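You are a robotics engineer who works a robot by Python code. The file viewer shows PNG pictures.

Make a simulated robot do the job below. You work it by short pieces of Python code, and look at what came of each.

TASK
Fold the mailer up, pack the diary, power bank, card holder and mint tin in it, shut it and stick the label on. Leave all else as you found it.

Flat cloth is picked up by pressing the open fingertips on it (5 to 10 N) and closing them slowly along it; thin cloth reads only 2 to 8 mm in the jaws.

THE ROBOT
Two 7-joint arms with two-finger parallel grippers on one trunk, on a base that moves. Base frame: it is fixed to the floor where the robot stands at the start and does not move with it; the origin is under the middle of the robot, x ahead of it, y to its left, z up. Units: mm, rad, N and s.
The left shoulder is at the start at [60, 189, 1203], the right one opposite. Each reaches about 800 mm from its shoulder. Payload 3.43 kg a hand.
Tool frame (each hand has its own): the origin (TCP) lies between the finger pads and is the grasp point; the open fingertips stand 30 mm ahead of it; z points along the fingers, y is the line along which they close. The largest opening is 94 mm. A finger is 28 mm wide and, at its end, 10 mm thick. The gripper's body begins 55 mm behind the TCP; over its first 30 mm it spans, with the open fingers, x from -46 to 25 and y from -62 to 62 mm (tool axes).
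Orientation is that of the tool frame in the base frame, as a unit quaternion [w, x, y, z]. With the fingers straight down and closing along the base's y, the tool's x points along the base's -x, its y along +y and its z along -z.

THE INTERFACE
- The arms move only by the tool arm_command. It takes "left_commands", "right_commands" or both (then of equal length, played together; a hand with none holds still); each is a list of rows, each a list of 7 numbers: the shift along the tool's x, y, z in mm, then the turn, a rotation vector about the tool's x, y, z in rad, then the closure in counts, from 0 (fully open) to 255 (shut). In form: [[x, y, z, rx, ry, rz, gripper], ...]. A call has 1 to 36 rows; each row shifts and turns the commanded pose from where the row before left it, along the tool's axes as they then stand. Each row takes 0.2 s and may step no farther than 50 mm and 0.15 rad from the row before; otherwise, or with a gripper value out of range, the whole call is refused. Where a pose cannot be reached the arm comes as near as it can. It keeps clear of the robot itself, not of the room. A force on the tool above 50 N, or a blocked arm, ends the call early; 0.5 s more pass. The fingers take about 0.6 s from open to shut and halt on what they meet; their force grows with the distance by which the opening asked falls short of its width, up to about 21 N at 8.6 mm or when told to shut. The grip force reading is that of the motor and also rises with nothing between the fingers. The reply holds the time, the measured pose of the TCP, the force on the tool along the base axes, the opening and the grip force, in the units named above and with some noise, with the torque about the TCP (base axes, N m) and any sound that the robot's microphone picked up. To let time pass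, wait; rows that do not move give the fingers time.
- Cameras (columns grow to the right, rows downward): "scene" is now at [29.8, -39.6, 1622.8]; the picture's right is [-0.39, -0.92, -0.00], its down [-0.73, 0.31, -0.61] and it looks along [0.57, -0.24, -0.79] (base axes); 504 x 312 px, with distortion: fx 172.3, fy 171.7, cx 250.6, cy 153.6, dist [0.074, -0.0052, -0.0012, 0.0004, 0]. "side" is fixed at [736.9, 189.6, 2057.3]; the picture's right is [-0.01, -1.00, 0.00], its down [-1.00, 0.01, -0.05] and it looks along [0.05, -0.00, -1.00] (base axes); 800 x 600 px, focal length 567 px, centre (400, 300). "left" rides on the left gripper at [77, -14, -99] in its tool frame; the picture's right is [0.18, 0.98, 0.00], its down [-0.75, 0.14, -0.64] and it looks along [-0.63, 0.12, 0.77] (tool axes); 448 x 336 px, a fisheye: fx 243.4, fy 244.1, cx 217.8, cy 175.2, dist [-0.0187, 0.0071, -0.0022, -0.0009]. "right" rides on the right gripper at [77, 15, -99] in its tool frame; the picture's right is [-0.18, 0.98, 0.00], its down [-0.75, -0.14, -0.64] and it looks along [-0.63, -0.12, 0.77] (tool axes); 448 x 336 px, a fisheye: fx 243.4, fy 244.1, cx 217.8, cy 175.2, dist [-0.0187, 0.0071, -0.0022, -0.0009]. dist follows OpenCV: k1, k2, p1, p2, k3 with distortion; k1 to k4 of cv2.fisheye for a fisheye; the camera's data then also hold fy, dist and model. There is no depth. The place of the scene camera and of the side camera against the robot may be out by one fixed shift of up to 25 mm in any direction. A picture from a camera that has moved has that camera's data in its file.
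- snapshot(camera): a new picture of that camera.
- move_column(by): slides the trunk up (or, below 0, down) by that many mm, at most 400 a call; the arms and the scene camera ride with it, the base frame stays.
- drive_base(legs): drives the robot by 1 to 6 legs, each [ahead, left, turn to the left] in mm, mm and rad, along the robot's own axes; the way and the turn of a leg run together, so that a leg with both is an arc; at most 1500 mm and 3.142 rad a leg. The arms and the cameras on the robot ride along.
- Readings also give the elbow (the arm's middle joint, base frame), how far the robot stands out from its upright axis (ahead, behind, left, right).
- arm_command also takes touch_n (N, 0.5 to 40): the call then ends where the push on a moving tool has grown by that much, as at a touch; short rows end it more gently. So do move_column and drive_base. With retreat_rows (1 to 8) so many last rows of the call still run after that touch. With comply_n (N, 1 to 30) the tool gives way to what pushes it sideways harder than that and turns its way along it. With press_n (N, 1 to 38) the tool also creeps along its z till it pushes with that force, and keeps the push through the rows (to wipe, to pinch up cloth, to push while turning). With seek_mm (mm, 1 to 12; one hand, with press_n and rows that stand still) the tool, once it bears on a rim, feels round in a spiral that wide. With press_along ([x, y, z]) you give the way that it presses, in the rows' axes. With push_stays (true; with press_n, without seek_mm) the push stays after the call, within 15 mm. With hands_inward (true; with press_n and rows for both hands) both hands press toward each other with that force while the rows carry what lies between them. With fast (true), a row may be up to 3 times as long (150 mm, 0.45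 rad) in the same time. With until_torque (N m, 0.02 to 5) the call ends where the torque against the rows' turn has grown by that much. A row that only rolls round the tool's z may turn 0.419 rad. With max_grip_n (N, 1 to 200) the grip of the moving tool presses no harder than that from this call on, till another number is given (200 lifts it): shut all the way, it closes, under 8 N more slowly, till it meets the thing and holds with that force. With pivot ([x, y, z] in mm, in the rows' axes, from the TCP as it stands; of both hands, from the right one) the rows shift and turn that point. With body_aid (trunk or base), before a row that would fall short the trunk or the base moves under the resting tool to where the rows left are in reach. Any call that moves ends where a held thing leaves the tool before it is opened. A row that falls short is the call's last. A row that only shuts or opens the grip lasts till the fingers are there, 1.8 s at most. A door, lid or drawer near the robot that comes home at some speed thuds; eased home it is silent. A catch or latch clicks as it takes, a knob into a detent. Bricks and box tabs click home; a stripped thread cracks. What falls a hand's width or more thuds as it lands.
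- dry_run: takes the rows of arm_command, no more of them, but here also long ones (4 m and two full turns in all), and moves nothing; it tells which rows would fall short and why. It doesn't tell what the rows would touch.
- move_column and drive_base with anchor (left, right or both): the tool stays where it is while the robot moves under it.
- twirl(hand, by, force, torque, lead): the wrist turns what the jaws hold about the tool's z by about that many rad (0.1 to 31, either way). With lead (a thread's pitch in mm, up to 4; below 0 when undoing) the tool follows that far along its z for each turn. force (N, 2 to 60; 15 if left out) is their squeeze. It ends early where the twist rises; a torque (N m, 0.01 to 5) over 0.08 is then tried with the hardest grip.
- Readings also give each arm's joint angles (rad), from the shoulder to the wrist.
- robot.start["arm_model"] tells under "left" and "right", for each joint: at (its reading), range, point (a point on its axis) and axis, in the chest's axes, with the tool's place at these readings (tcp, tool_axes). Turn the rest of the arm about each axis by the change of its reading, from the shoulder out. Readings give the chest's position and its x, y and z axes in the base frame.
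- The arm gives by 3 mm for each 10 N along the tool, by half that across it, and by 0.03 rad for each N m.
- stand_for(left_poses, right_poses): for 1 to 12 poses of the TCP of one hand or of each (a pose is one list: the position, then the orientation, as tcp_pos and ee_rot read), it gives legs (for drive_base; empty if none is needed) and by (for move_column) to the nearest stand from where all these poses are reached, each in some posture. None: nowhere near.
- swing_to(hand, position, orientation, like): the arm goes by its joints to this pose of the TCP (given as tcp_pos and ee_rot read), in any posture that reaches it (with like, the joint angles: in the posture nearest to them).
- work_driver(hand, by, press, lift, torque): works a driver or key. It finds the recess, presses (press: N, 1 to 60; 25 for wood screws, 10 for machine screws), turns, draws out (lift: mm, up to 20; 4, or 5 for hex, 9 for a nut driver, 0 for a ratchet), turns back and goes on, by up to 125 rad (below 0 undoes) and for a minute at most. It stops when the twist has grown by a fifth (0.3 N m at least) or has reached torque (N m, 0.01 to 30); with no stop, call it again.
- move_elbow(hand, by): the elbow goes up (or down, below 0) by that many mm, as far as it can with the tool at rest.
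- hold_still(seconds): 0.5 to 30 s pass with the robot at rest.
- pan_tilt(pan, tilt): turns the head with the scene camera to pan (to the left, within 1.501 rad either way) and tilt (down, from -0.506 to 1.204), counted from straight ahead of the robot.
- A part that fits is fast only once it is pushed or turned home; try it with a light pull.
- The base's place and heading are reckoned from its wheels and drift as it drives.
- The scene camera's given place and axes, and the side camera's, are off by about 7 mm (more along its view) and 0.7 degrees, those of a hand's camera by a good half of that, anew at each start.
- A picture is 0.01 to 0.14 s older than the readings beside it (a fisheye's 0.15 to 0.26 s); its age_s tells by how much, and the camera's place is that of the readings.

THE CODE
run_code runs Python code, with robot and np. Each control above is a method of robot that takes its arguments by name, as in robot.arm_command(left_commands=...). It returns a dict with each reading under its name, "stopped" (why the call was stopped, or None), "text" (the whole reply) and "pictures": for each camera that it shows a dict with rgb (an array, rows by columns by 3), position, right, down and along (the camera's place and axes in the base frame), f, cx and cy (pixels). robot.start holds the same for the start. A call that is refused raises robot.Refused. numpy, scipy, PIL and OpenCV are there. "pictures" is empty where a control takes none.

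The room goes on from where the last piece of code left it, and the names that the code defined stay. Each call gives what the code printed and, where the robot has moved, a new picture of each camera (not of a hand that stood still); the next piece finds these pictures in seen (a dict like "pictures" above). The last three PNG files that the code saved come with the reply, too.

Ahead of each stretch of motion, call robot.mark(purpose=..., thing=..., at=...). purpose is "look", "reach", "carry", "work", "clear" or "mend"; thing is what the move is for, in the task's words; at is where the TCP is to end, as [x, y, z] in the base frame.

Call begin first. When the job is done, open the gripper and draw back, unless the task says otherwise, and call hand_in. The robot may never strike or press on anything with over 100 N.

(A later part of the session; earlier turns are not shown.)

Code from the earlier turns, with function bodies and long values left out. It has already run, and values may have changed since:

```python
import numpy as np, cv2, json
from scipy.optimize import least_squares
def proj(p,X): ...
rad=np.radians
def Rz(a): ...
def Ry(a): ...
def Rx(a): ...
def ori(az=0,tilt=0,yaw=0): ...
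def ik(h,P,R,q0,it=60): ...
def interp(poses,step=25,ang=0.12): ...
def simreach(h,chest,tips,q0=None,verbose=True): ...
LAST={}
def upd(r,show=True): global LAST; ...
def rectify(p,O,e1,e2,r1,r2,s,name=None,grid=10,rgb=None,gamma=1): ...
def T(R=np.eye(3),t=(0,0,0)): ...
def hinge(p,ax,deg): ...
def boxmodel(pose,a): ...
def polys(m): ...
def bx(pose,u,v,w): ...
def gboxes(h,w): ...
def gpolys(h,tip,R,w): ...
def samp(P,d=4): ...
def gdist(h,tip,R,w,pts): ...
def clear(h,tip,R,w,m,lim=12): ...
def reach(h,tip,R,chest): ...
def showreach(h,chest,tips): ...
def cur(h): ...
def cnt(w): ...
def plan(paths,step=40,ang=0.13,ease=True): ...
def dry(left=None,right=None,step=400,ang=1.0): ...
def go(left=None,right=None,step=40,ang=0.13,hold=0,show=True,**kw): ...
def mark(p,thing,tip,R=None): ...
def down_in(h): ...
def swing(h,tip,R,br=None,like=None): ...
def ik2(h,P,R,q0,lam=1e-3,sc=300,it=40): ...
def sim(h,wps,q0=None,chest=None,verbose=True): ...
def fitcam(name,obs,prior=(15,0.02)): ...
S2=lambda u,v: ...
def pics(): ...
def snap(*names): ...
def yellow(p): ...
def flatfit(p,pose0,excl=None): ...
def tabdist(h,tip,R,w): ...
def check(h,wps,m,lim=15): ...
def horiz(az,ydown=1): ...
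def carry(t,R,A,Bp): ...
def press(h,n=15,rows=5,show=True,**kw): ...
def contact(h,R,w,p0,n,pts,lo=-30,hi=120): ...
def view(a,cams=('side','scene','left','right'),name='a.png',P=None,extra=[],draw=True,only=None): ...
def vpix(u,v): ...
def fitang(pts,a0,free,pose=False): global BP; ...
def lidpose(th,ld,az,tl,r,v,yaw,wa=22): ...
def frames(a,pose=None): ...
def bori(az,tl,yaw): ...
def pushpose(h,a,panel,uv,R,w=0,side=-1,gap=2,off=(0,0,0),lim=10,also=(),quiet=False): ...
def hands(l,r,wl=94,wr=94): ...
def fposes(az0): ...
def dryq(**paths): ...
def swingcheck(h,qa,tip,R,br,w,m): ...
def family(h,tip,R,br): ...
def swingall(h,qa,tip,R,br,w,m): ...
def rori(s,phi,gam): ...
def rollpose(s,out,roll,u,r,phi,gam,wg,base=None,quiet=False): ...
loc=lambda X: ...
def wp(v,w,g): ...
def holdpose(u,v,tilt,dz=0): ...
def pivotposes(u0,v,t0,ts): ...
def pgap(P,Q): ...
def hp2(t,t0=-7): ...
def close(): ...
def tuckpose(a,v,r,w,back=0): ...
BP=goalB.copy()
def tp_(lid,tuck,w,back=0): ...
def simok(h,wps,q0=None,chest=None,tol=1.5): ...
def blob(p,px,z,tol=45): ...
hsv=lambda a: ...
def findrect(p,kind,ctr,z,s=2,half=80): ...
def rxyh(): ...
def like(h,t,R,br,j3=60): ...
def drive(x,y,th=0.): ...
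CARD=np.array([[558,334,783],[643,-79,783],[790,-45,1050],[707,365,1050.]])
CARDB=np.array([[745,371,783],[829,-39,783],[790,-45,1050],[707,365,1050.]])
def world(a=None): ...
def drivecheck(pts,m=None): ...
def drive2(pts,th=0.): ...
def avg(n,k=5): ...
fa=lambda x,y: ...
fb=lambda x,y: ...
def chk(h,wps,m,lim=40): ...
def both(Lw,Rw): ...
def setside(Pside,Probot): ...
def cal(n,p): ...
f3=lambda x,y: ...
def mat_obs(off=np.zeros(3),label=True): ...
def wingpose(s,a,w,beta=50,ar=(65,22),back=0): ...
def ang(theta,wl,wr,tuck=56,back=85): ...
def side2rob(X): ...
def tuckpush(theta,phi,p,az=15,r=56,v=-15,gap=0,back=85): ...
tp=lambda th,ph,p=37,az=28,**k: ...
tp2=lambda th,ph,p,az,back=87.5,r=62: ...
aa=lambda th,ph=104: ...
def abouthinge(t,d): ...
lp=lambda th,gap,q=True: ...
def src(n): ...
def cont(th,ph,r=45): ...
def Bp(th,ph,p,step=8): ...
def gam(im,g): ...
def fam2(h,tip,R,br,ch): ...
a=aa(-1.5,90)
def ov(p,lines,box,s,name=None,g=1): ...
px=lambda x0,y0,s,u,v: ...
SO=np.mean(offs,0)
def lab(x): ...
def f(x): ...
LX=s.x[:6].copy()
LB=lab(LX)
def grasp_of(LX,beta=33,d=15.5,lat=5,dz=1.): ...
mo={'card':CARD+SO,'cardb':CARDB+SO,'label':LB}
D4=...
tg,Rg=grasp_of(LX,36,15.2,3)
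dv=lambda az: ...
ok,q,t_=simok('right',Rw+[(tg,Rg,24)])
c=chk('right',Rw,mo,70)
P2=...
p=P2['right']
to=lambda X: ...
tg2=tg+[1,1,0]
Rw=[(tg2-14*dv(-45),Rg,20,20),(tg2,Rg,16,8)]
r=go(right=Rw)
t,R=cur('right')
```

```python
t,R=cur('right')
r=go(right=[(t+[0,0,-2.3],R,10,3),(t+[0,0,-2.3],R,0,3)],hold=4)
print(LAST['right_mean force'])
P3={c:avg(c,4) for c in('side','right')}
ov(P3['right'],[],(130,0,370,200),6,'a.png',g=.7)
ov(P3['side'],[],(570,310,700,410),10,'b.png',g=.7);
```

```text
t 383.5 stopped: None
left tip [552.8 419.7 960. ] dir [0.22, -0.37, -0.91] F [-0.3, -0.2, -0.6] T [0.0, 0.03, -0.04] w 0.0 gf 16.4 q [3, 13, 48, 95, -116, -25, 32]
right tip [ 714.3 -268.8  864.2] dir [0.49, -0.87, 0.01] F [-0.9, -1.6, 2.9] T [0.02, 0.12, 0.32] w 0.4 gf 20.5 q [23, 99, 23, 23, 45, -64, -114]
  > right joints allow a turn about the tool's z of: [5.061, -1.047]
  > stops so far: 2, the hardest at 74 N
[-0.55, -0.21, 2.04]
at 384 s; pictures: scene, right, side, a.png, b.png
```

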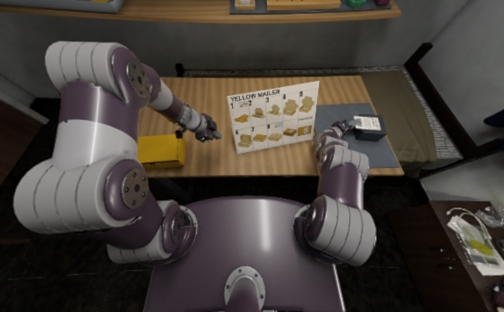

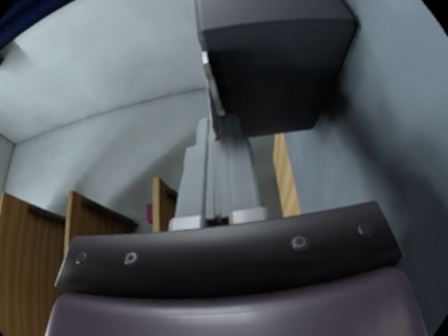

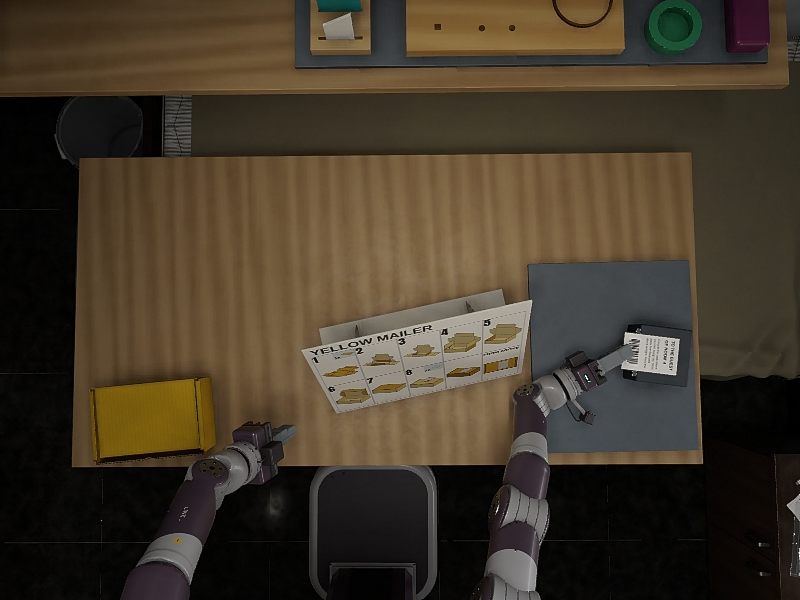

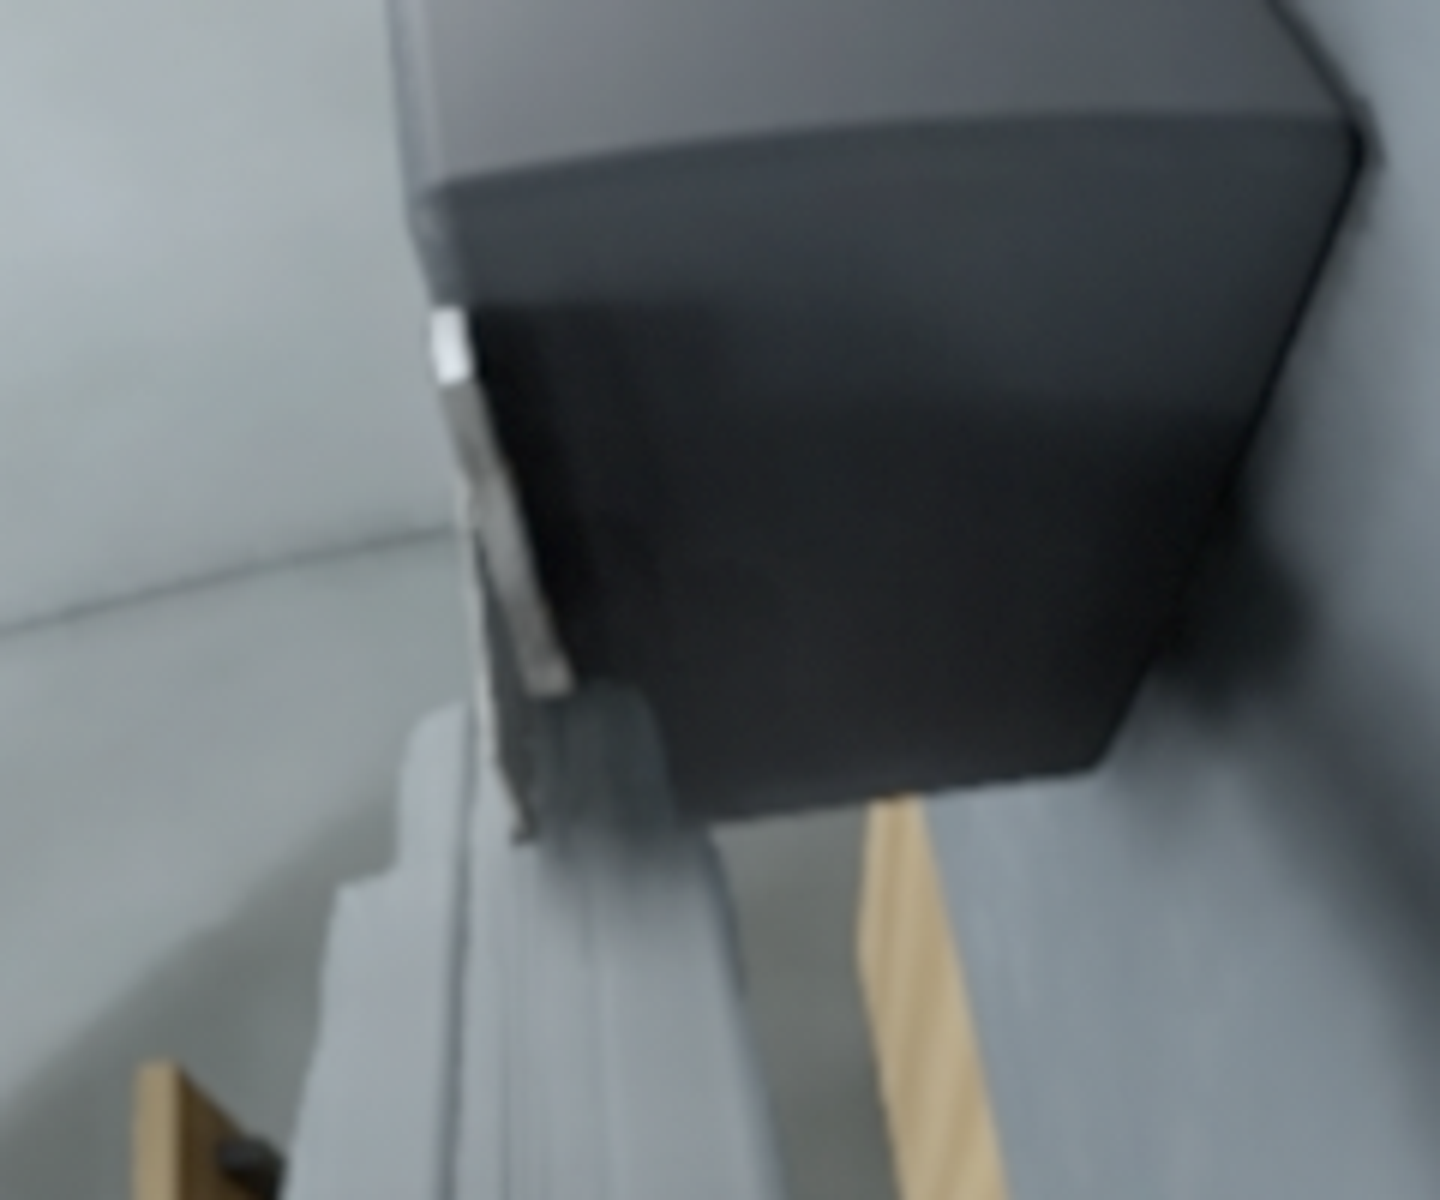

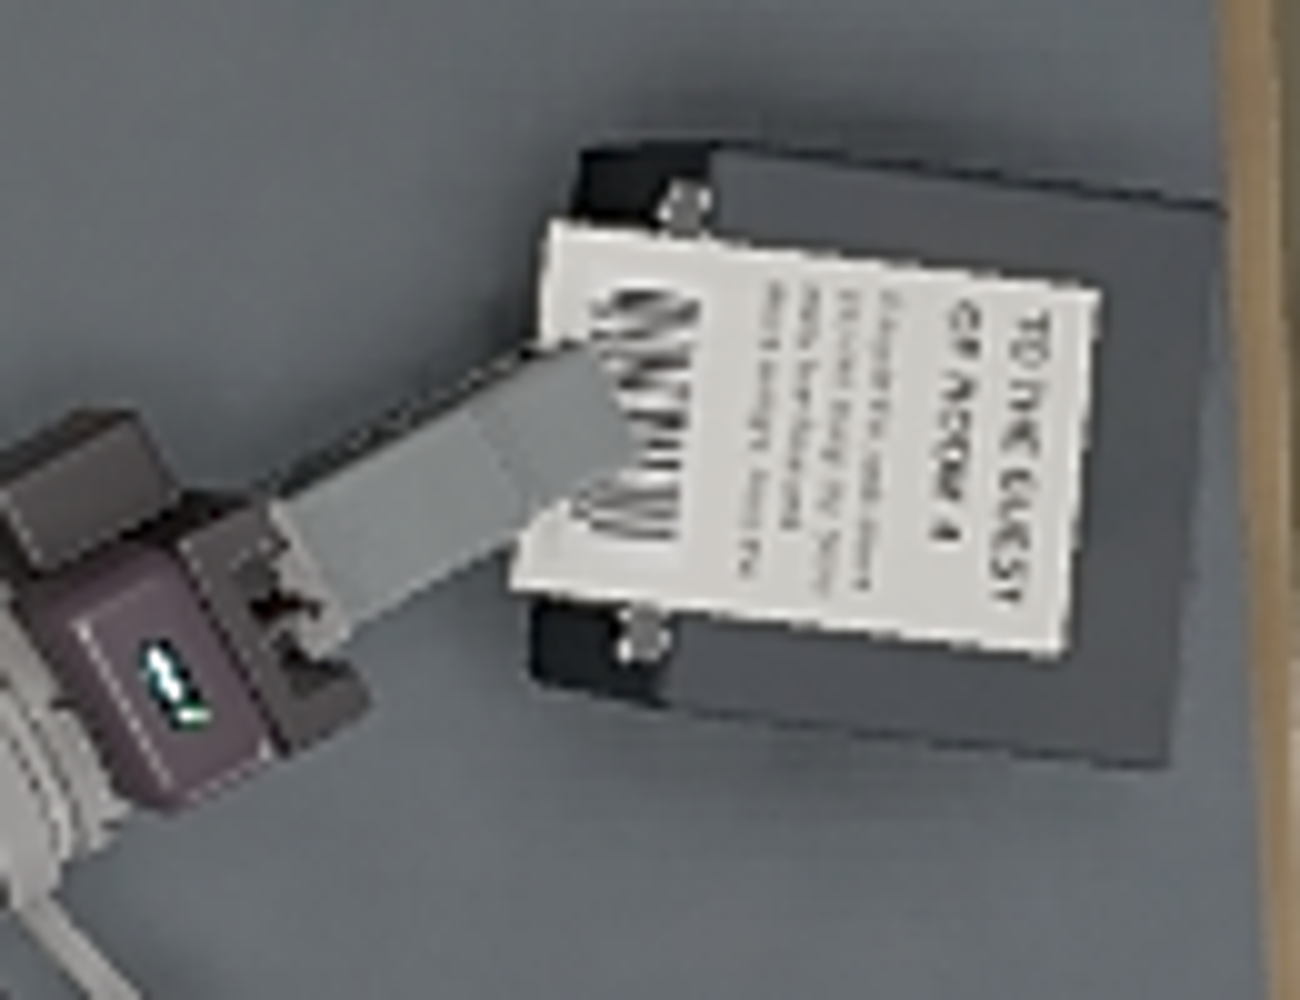

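```python
t,R=cur('right');tgrip,Rgrip=t.copy(),R.copy()
LBt=(LB-t)@R;print(LBt)
eo=-(Rz(LX[3])@[1,0,0])
mark('carry','label',t+10*eo+[0,0,22],R)
r=go(right=[(t+2*eo+[0,0,8],R,0,3),(t+8*eo+[0,0,24],R,0,5)],touch_n=9)
print([l for l in r['text'].split('\n') if 'sound' in l.lower() or 'hear' in l.lower()])
P3={c:avg(c,4) for c in('side','right')}
t,R=cur('right');Q=LBt@R.T+t
ov(P3['right'],[np.r_[Q,Q[:1]]],(130,0,370,200),6,'a.png',g=.7)
ov(P3['side'],[np.r_[Q,Q[:1]]-SO],(570,310,700,410),10,'b.png',g=.7);
```

```text
[[ 26.   -0.7 -36.3]
 [ 93.6  -0.4  57.7]
 [ 31.2  -0.  102.5]
 [-36.4  -0.3   8.5]]
t 385.4 stopped: None
left tip [552.9 419.6 960. ] dir [0.22, -0.37, -0.91] F [0.3, -0.1, 0.0] T [0.03, -0.01, -0.03] w 0.0 gf 16.4 q [3, 13, 48, 95, -116, -25, 32]
right tip [ 714.9 -258.3  889.1] dir [0.49, -0.87, 0.01] F [-0.3, -0.2, 1.1] T [0.02, -0.03, 0.04] w 0.4 gf 21.4 q [21, 89, 30, 28, 45, -67, -111]
  > right joints allow a turn about the tool's z of: [5.061, -1.047]
  > stops so far: 2, the hardest at 74 N
[]
at 385 s; pictures: scene, right, side, a.png, b.png
```

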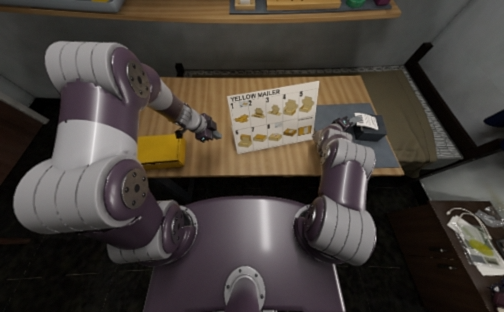

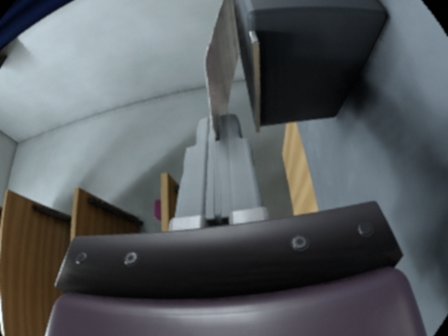

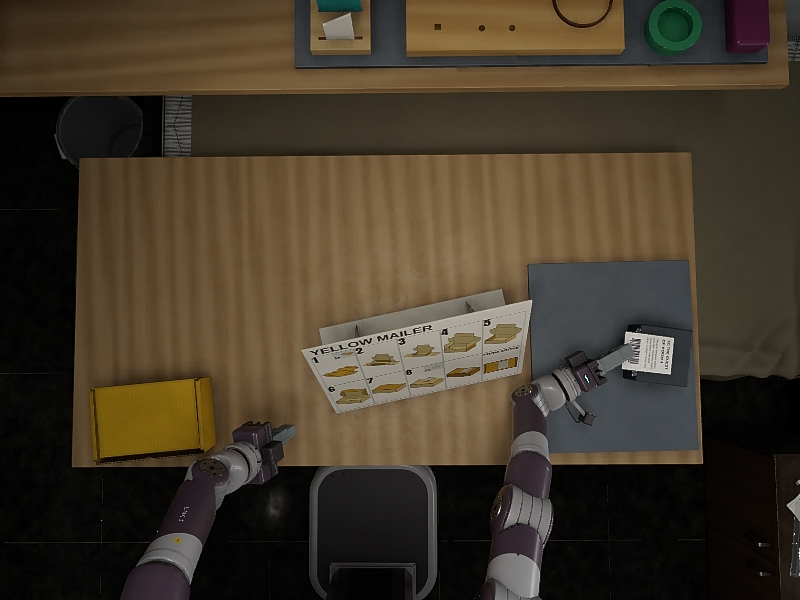

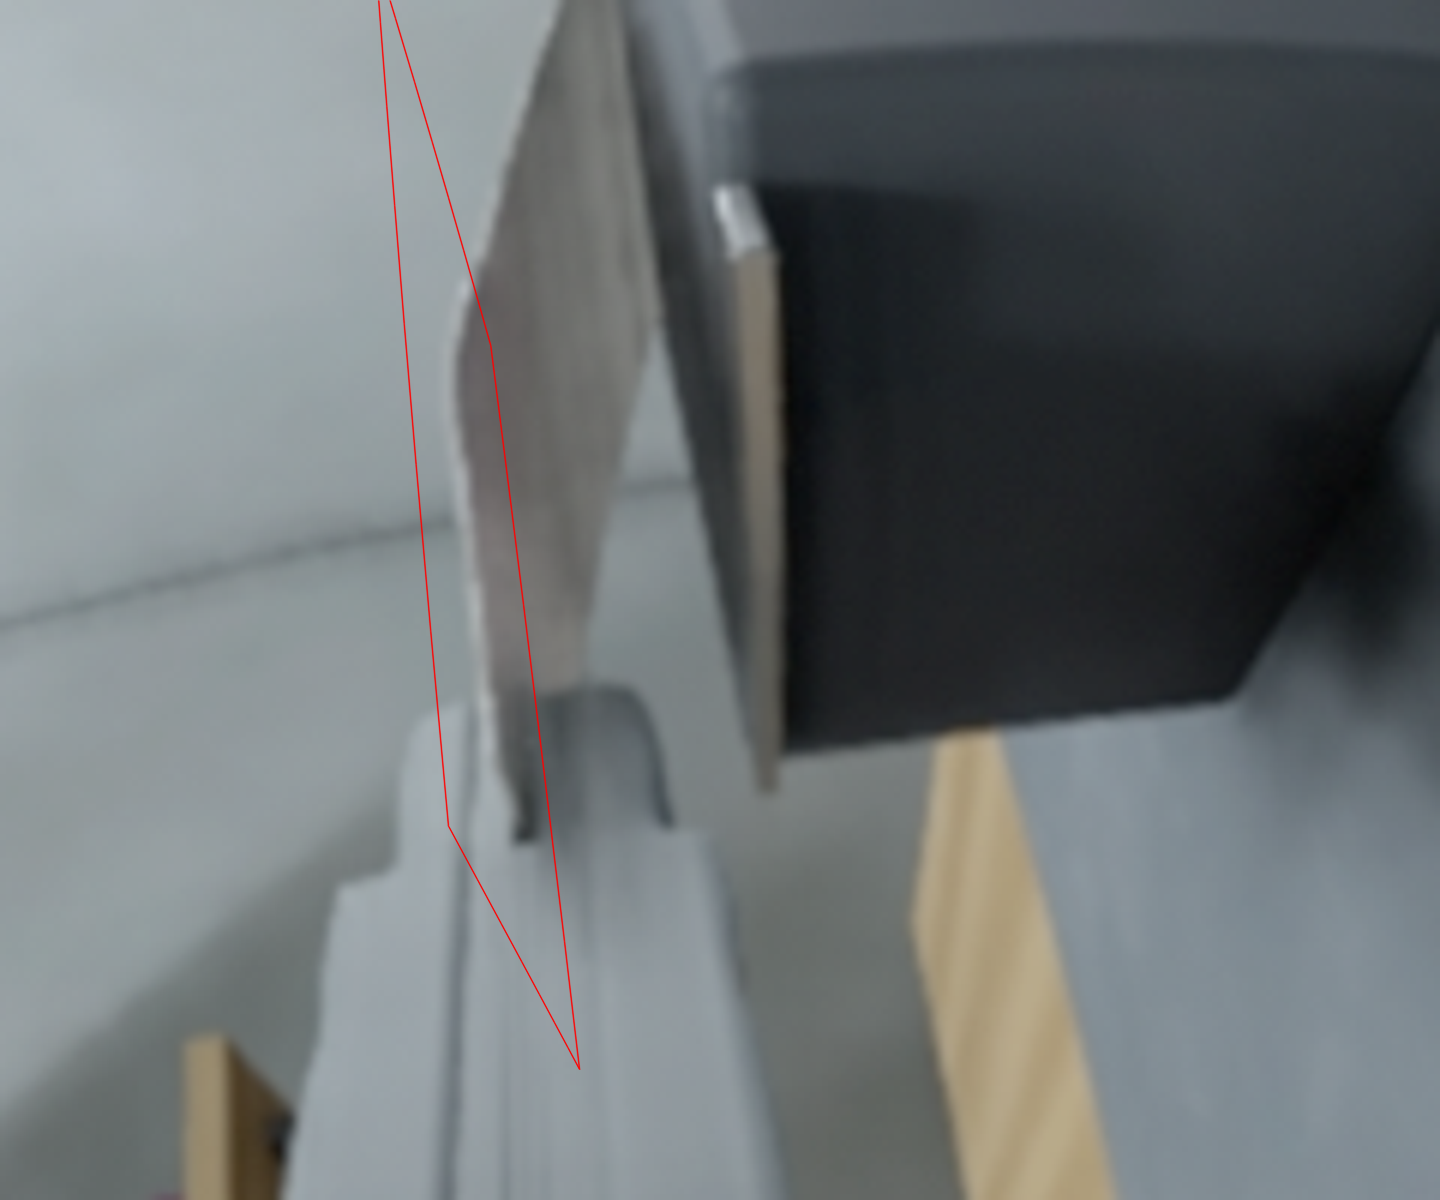

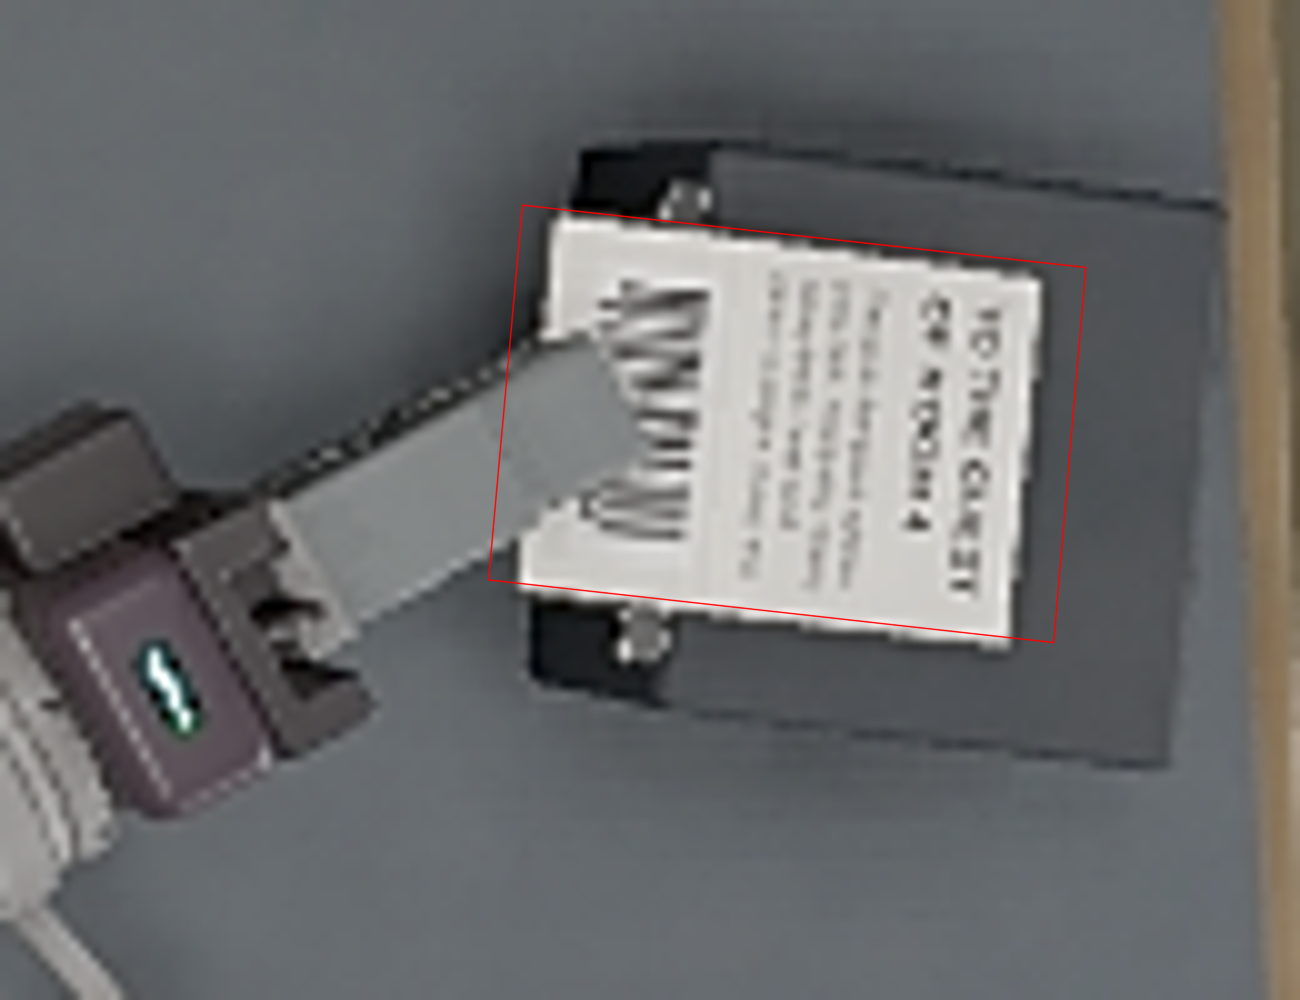

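```python
t,R=cur('right')
Rt_=ori(-48,90,42)
Rw=[(t+[-14,10,48],R,0,18),(np.array([640,-205,962.]),ori(-56,90,34),0,26),(np.array([560,-125,955.]),Rt_,0,28)]
ok,q,t_=simok('right',Rw);print(t_);c=chk('right',Rw,{k:v for k,v in mo.items() if k!='label'},70)
if ok and c>=20:
    mark('carry','label',Rw[-1][0],Rt_)
    r=go(right=Rw,hold=2)
    P3={c:avg(c,4) for c in('side','right','scene')}
    t,R=cur('right');Q=LBt@R.T+t
    ov(P3['right'],[],(130,0,370,200),5,'a.png',g=.7)
    ov(P3['side'],[np.r_[Q,Q[:1]]-SO]+[g_-SO for g_ in gpolys('right',t,R,0)[-2:]],(520,390,650,490),10,'b.png',g=.7);
```

```text
[701, -248, 937] [19, 72, 41, 39, 45, -70, -108] miss 0 margin 28 minj6 67
   [640, -205, 962] [19, 51, 59, 57, 38, -80, -98] miss 0 margin 35 minj6 71
   [560, -125, 955] [13, 41, 75, 71, 35, -95, -86] miss 0 margin 20 minj6 81

  right {'card': (32, 'body2', [710, -255, 905]), 'disp0': (43, 'tip+', [710, -255, 905]), 'disp3': (63, 'tip+', [710, -255, 905]), 'mat': (63, 'body2', [710, -255, 905])}
t 388.4 stopped: None
left tip [553.1 419.8 959.8] dir [0.22, -0.37, -0.91] F [-0.9, 0.1, 0.1] T [-0.05, 0.01, 0.0] w 0.0 gf 16.3 q [3, 14, 48, 95, -116, -25, 32]
right tip [ 559.8 -129.1  954.8] dir [0.67, -0.74, -0.0] F [0.2, -0.5, 0.5] T [-0.02, 0.0, 0.0] w 0.4 gf 21.2 q [15, 39, 76, 70, 34, -95, -87]
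  > right joints allow a turn about the tool's z of: [4.538, -1.571]
  > stops so far: 2, the hardest at 74 N
at 388 s; pictures: scene, right, side, a.png, b.png
```

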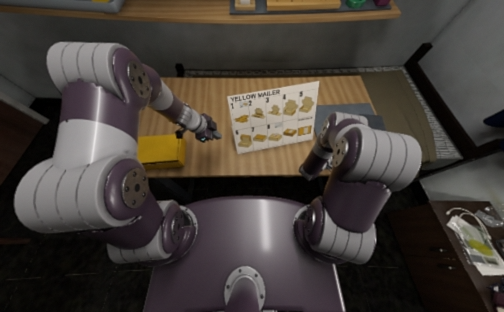

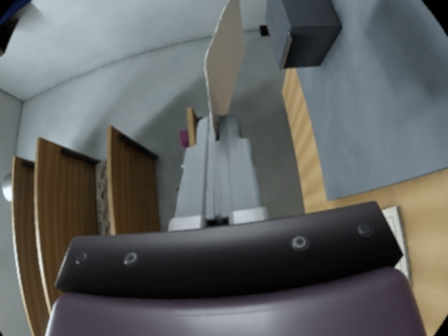

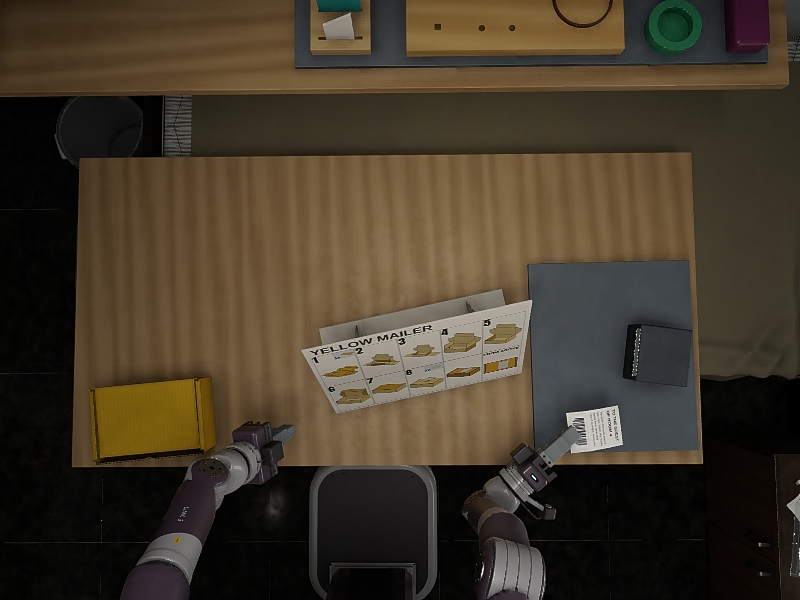

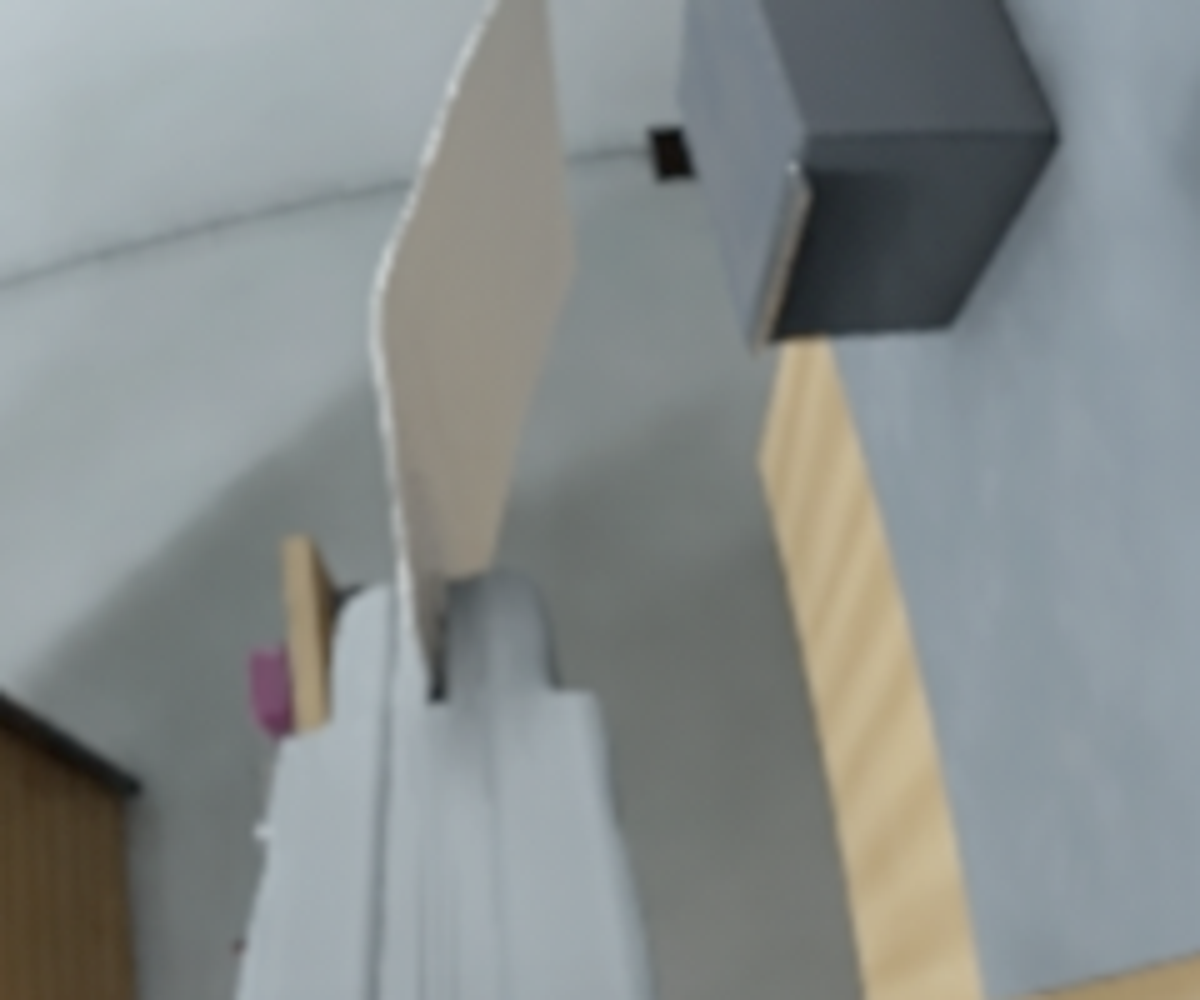

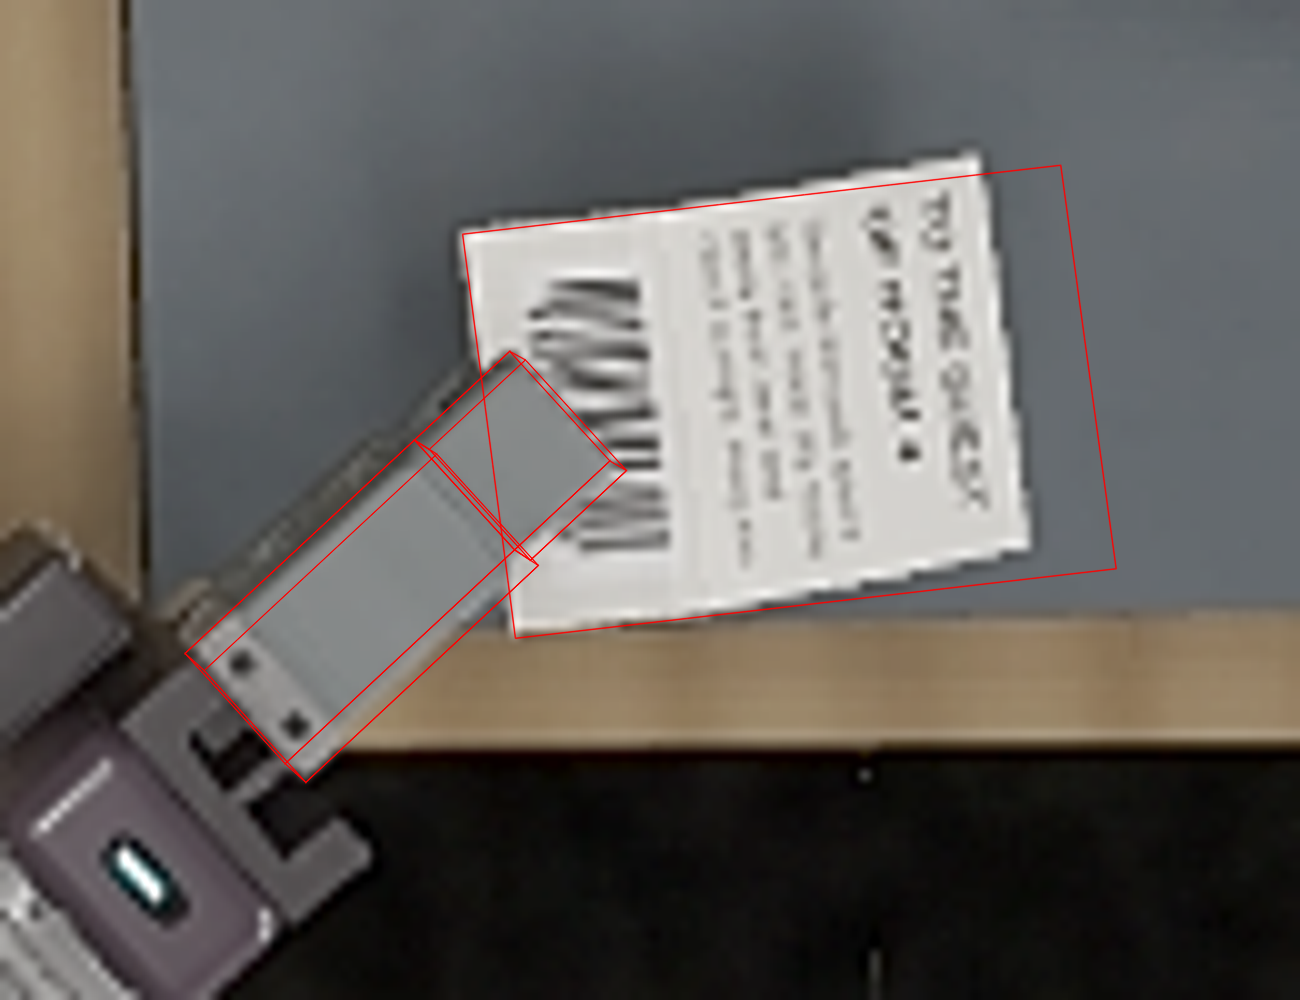

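```python
t,R=cur('right')
def labshape(t,R,a1,a2,L1=38.6,L2=38.6,dl=(0,0,0)):
    Q=LBt@R.T+t;e=Q[1]-Q[0];e/=np.linalg.norm(e);f=Q[3]-Q[0];W_=np.linalg.norm(f);f/=W_;n=np.cross(e,f);c=(Q[0]+Q[3])/2+dl[0]*e+dl[1]*f
    e,f=np.cos(rad(dl[2]))*e+np.sin(rad(dl[2]))*f,np.cos(rad(dl[2]))*f-np.sin(rad(dl[2]))*e
    pts=[c];an=0
    for L,da in((L1,0),(L2,a1),(115.8-L1-L2,a2)):
        an+=da;pts.append(pts[-1]+L*(np.cos(rad(an))*e-np.sin(rad(an))*n))
    pts=np.array(pts);return np.r_[pts-f*W_/2,(pts+f*W_/2)[::-1]]
ob=[(P3['side'],0,px(520,390,10,513,634),-SO),(P3['side'],3,px(520,390,10,1032,548),-SO),(P3['side'],4,px(520,390,10,980,149),-SO),(P3['side'],7,px(520,390,10,459,229),-SO),(P3['right'],4,px(130,0,5,577,265)-[4.8,-2],0),(P3['right'],1,px(130,0,5,376,295)-[4.8,-2],0)]
s=least_squares(lambda x:np.r_[np.concatenate([(proj(p,labshape(t,R,x[0],x[1],dl=x[2:])[i]+o)[0]-uv)*(1 if p is P3['side'] else .25) for p,i,uv,o in ob]),x[1]*.01],[20,0,0,0,0]);print(s.x,np.round(s.fun,1));Q=labshape(t,R,s.x[0],s.x[1],dl=s.x[2:]);print(Q);DR=s.x.copy()
ov(P3['right'],[np.r_[Q,Q[:1]]],(130,0,370,200),5,'a.png',g=.7)
m=boxmodel(BP,a);m['card']=CARD+SO;m['cardb']=CARDB+SO
d=drivecheck([(35,770)],m)
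if d>40:
    mark('carry','label',np.array([484,352,955.]),R)
    r=drive2([(35,770)])
    P=view(a,only=('lid','front','out'))
```

```text
[ 32.1 -26.4  -0.2   0.6  -0.1] [ 0.   0.1  0.  -0.3 -0.1  0.2  0.2  0.2 -0.1 -0.2  0.6  0.3 -0.3]
[[ 516.6 -119.2  955.6]
 [ 520.8 -157.6  955.5]
 [ 524.1 -190.   934.9]
 [ 528.2 -228.2  931. ]
 [ 604.6 -220.   930.4]
 [ 600.5 -181.8  934.3]
 [ 597.2 -149.3  954.9]
 [ 593.  -110.9  955. ]]
{'left': (92, 'outR', [81.0, 477.0]), 'right': (134, 'card', [42.0, 728.0])}
t 391.4 stopped: None
left tip [475.6 895.8 959.3] dir [0.22, -0.36, -0.91] F [0.0, 0.6, -0.5] T [0.01, 0.03, 0.01] w 0.0 gf 16.6 q [3, 14, 48, 95, -116, -25, 32]
right tip [487.1 350.2 954.9] dir [0.67, -0.74, -0.0] F [0.3, -0.4, 0.1] T [0.0, -0.01, 0.02] w 0.4 gf 20.9 q [15, 40, 76, 70, 34, -95, -87]
  > stops so far: 2, the hardest at 74 N
[32.9, 770.5, 0.019] [37.2, 765.9, 1206.9]
at 391 s; pictures: scene, right, left, side, a.png
```

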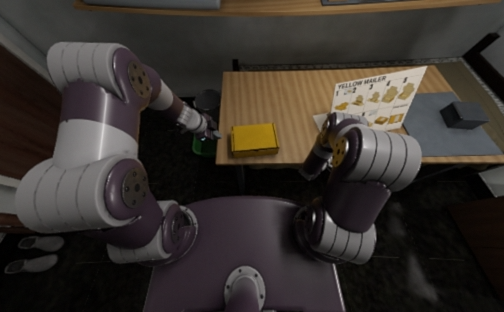

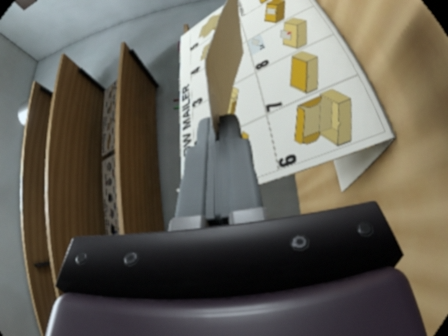

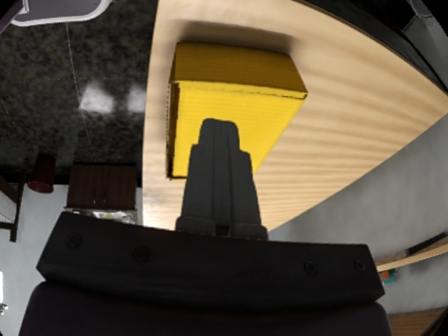

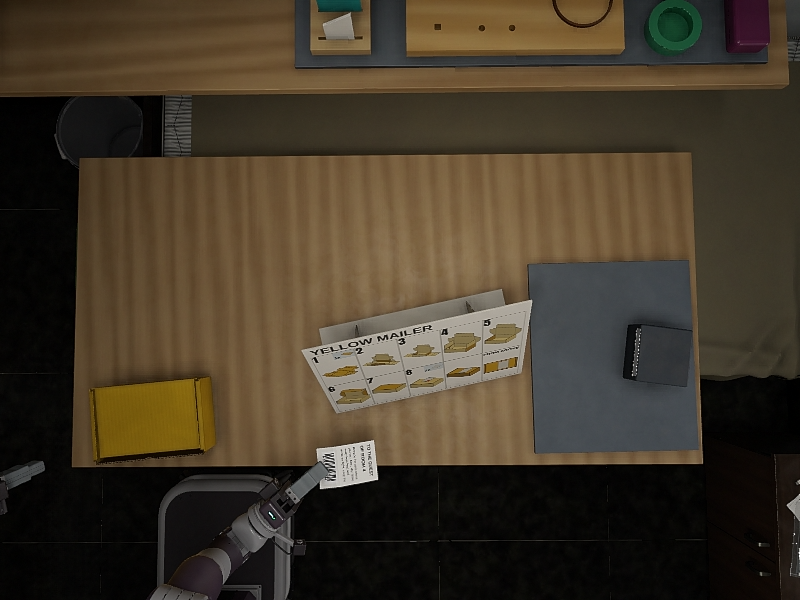

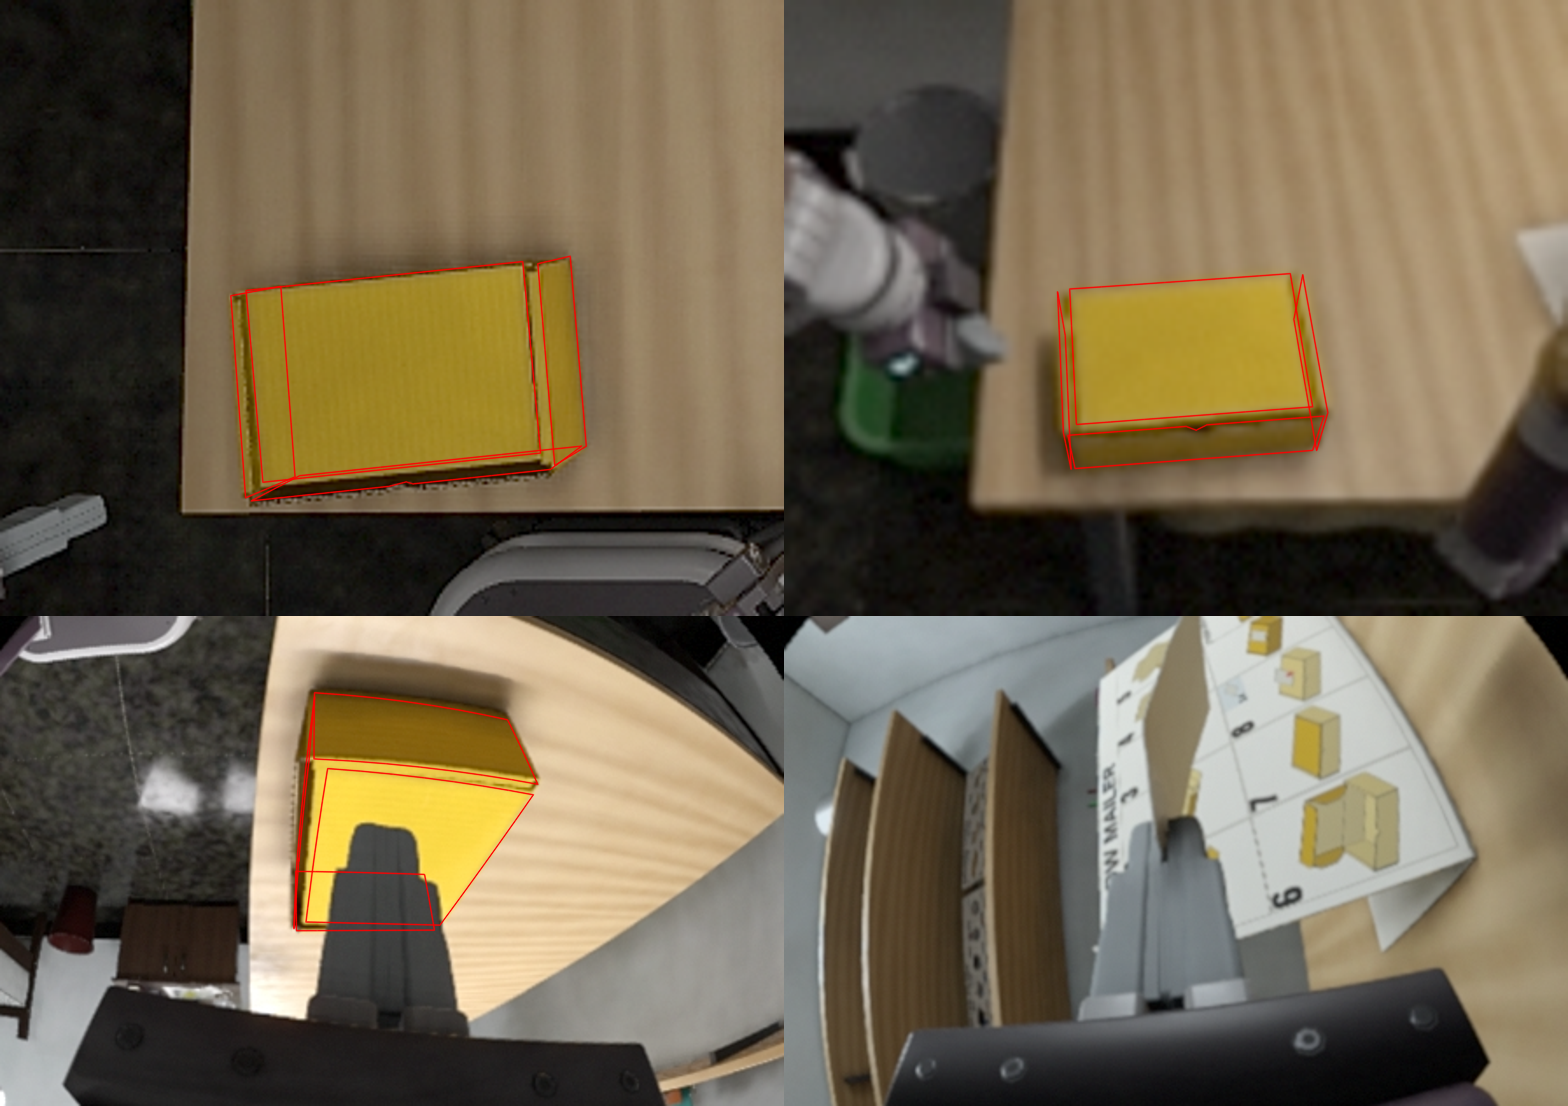

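```python
P4={c:avg(c,8) for c in('side','left')}
t,R=cur('right');Q=labshape(t,R,19,0)
mm=boxmodel(BP,a)
i1=ov(P4['side'],[],(80,365,230,475),9,'a.png',g=.7)
i2=ov(P4['side'],[np.r_[Q,Q[:1]]],(290,425,400,505),10,'b.png',g=.7)
print(np.round((proj(P4['side'],mm['lid'])+.5-[80,365])*9),mm['lid'],np.round((proj(P4['side'],Q[[0,3,4,7]])+.5-[290,425])*10))
```

```text
[[1022.  110.]
 [ 132.  203.]
 [ 186.  819.]
 [1079.  726.]] [[635.6 645.2 854.9]
 [614.9 852.1 854.9]
 [472.3 837.9 851.2]
 [492.9 630.9 851.2]] [[326. 574.]
 [913. 473.]
 [868.  76.]
 [283. 168.]]
at 391 s; pictures: a.png, b.png
```

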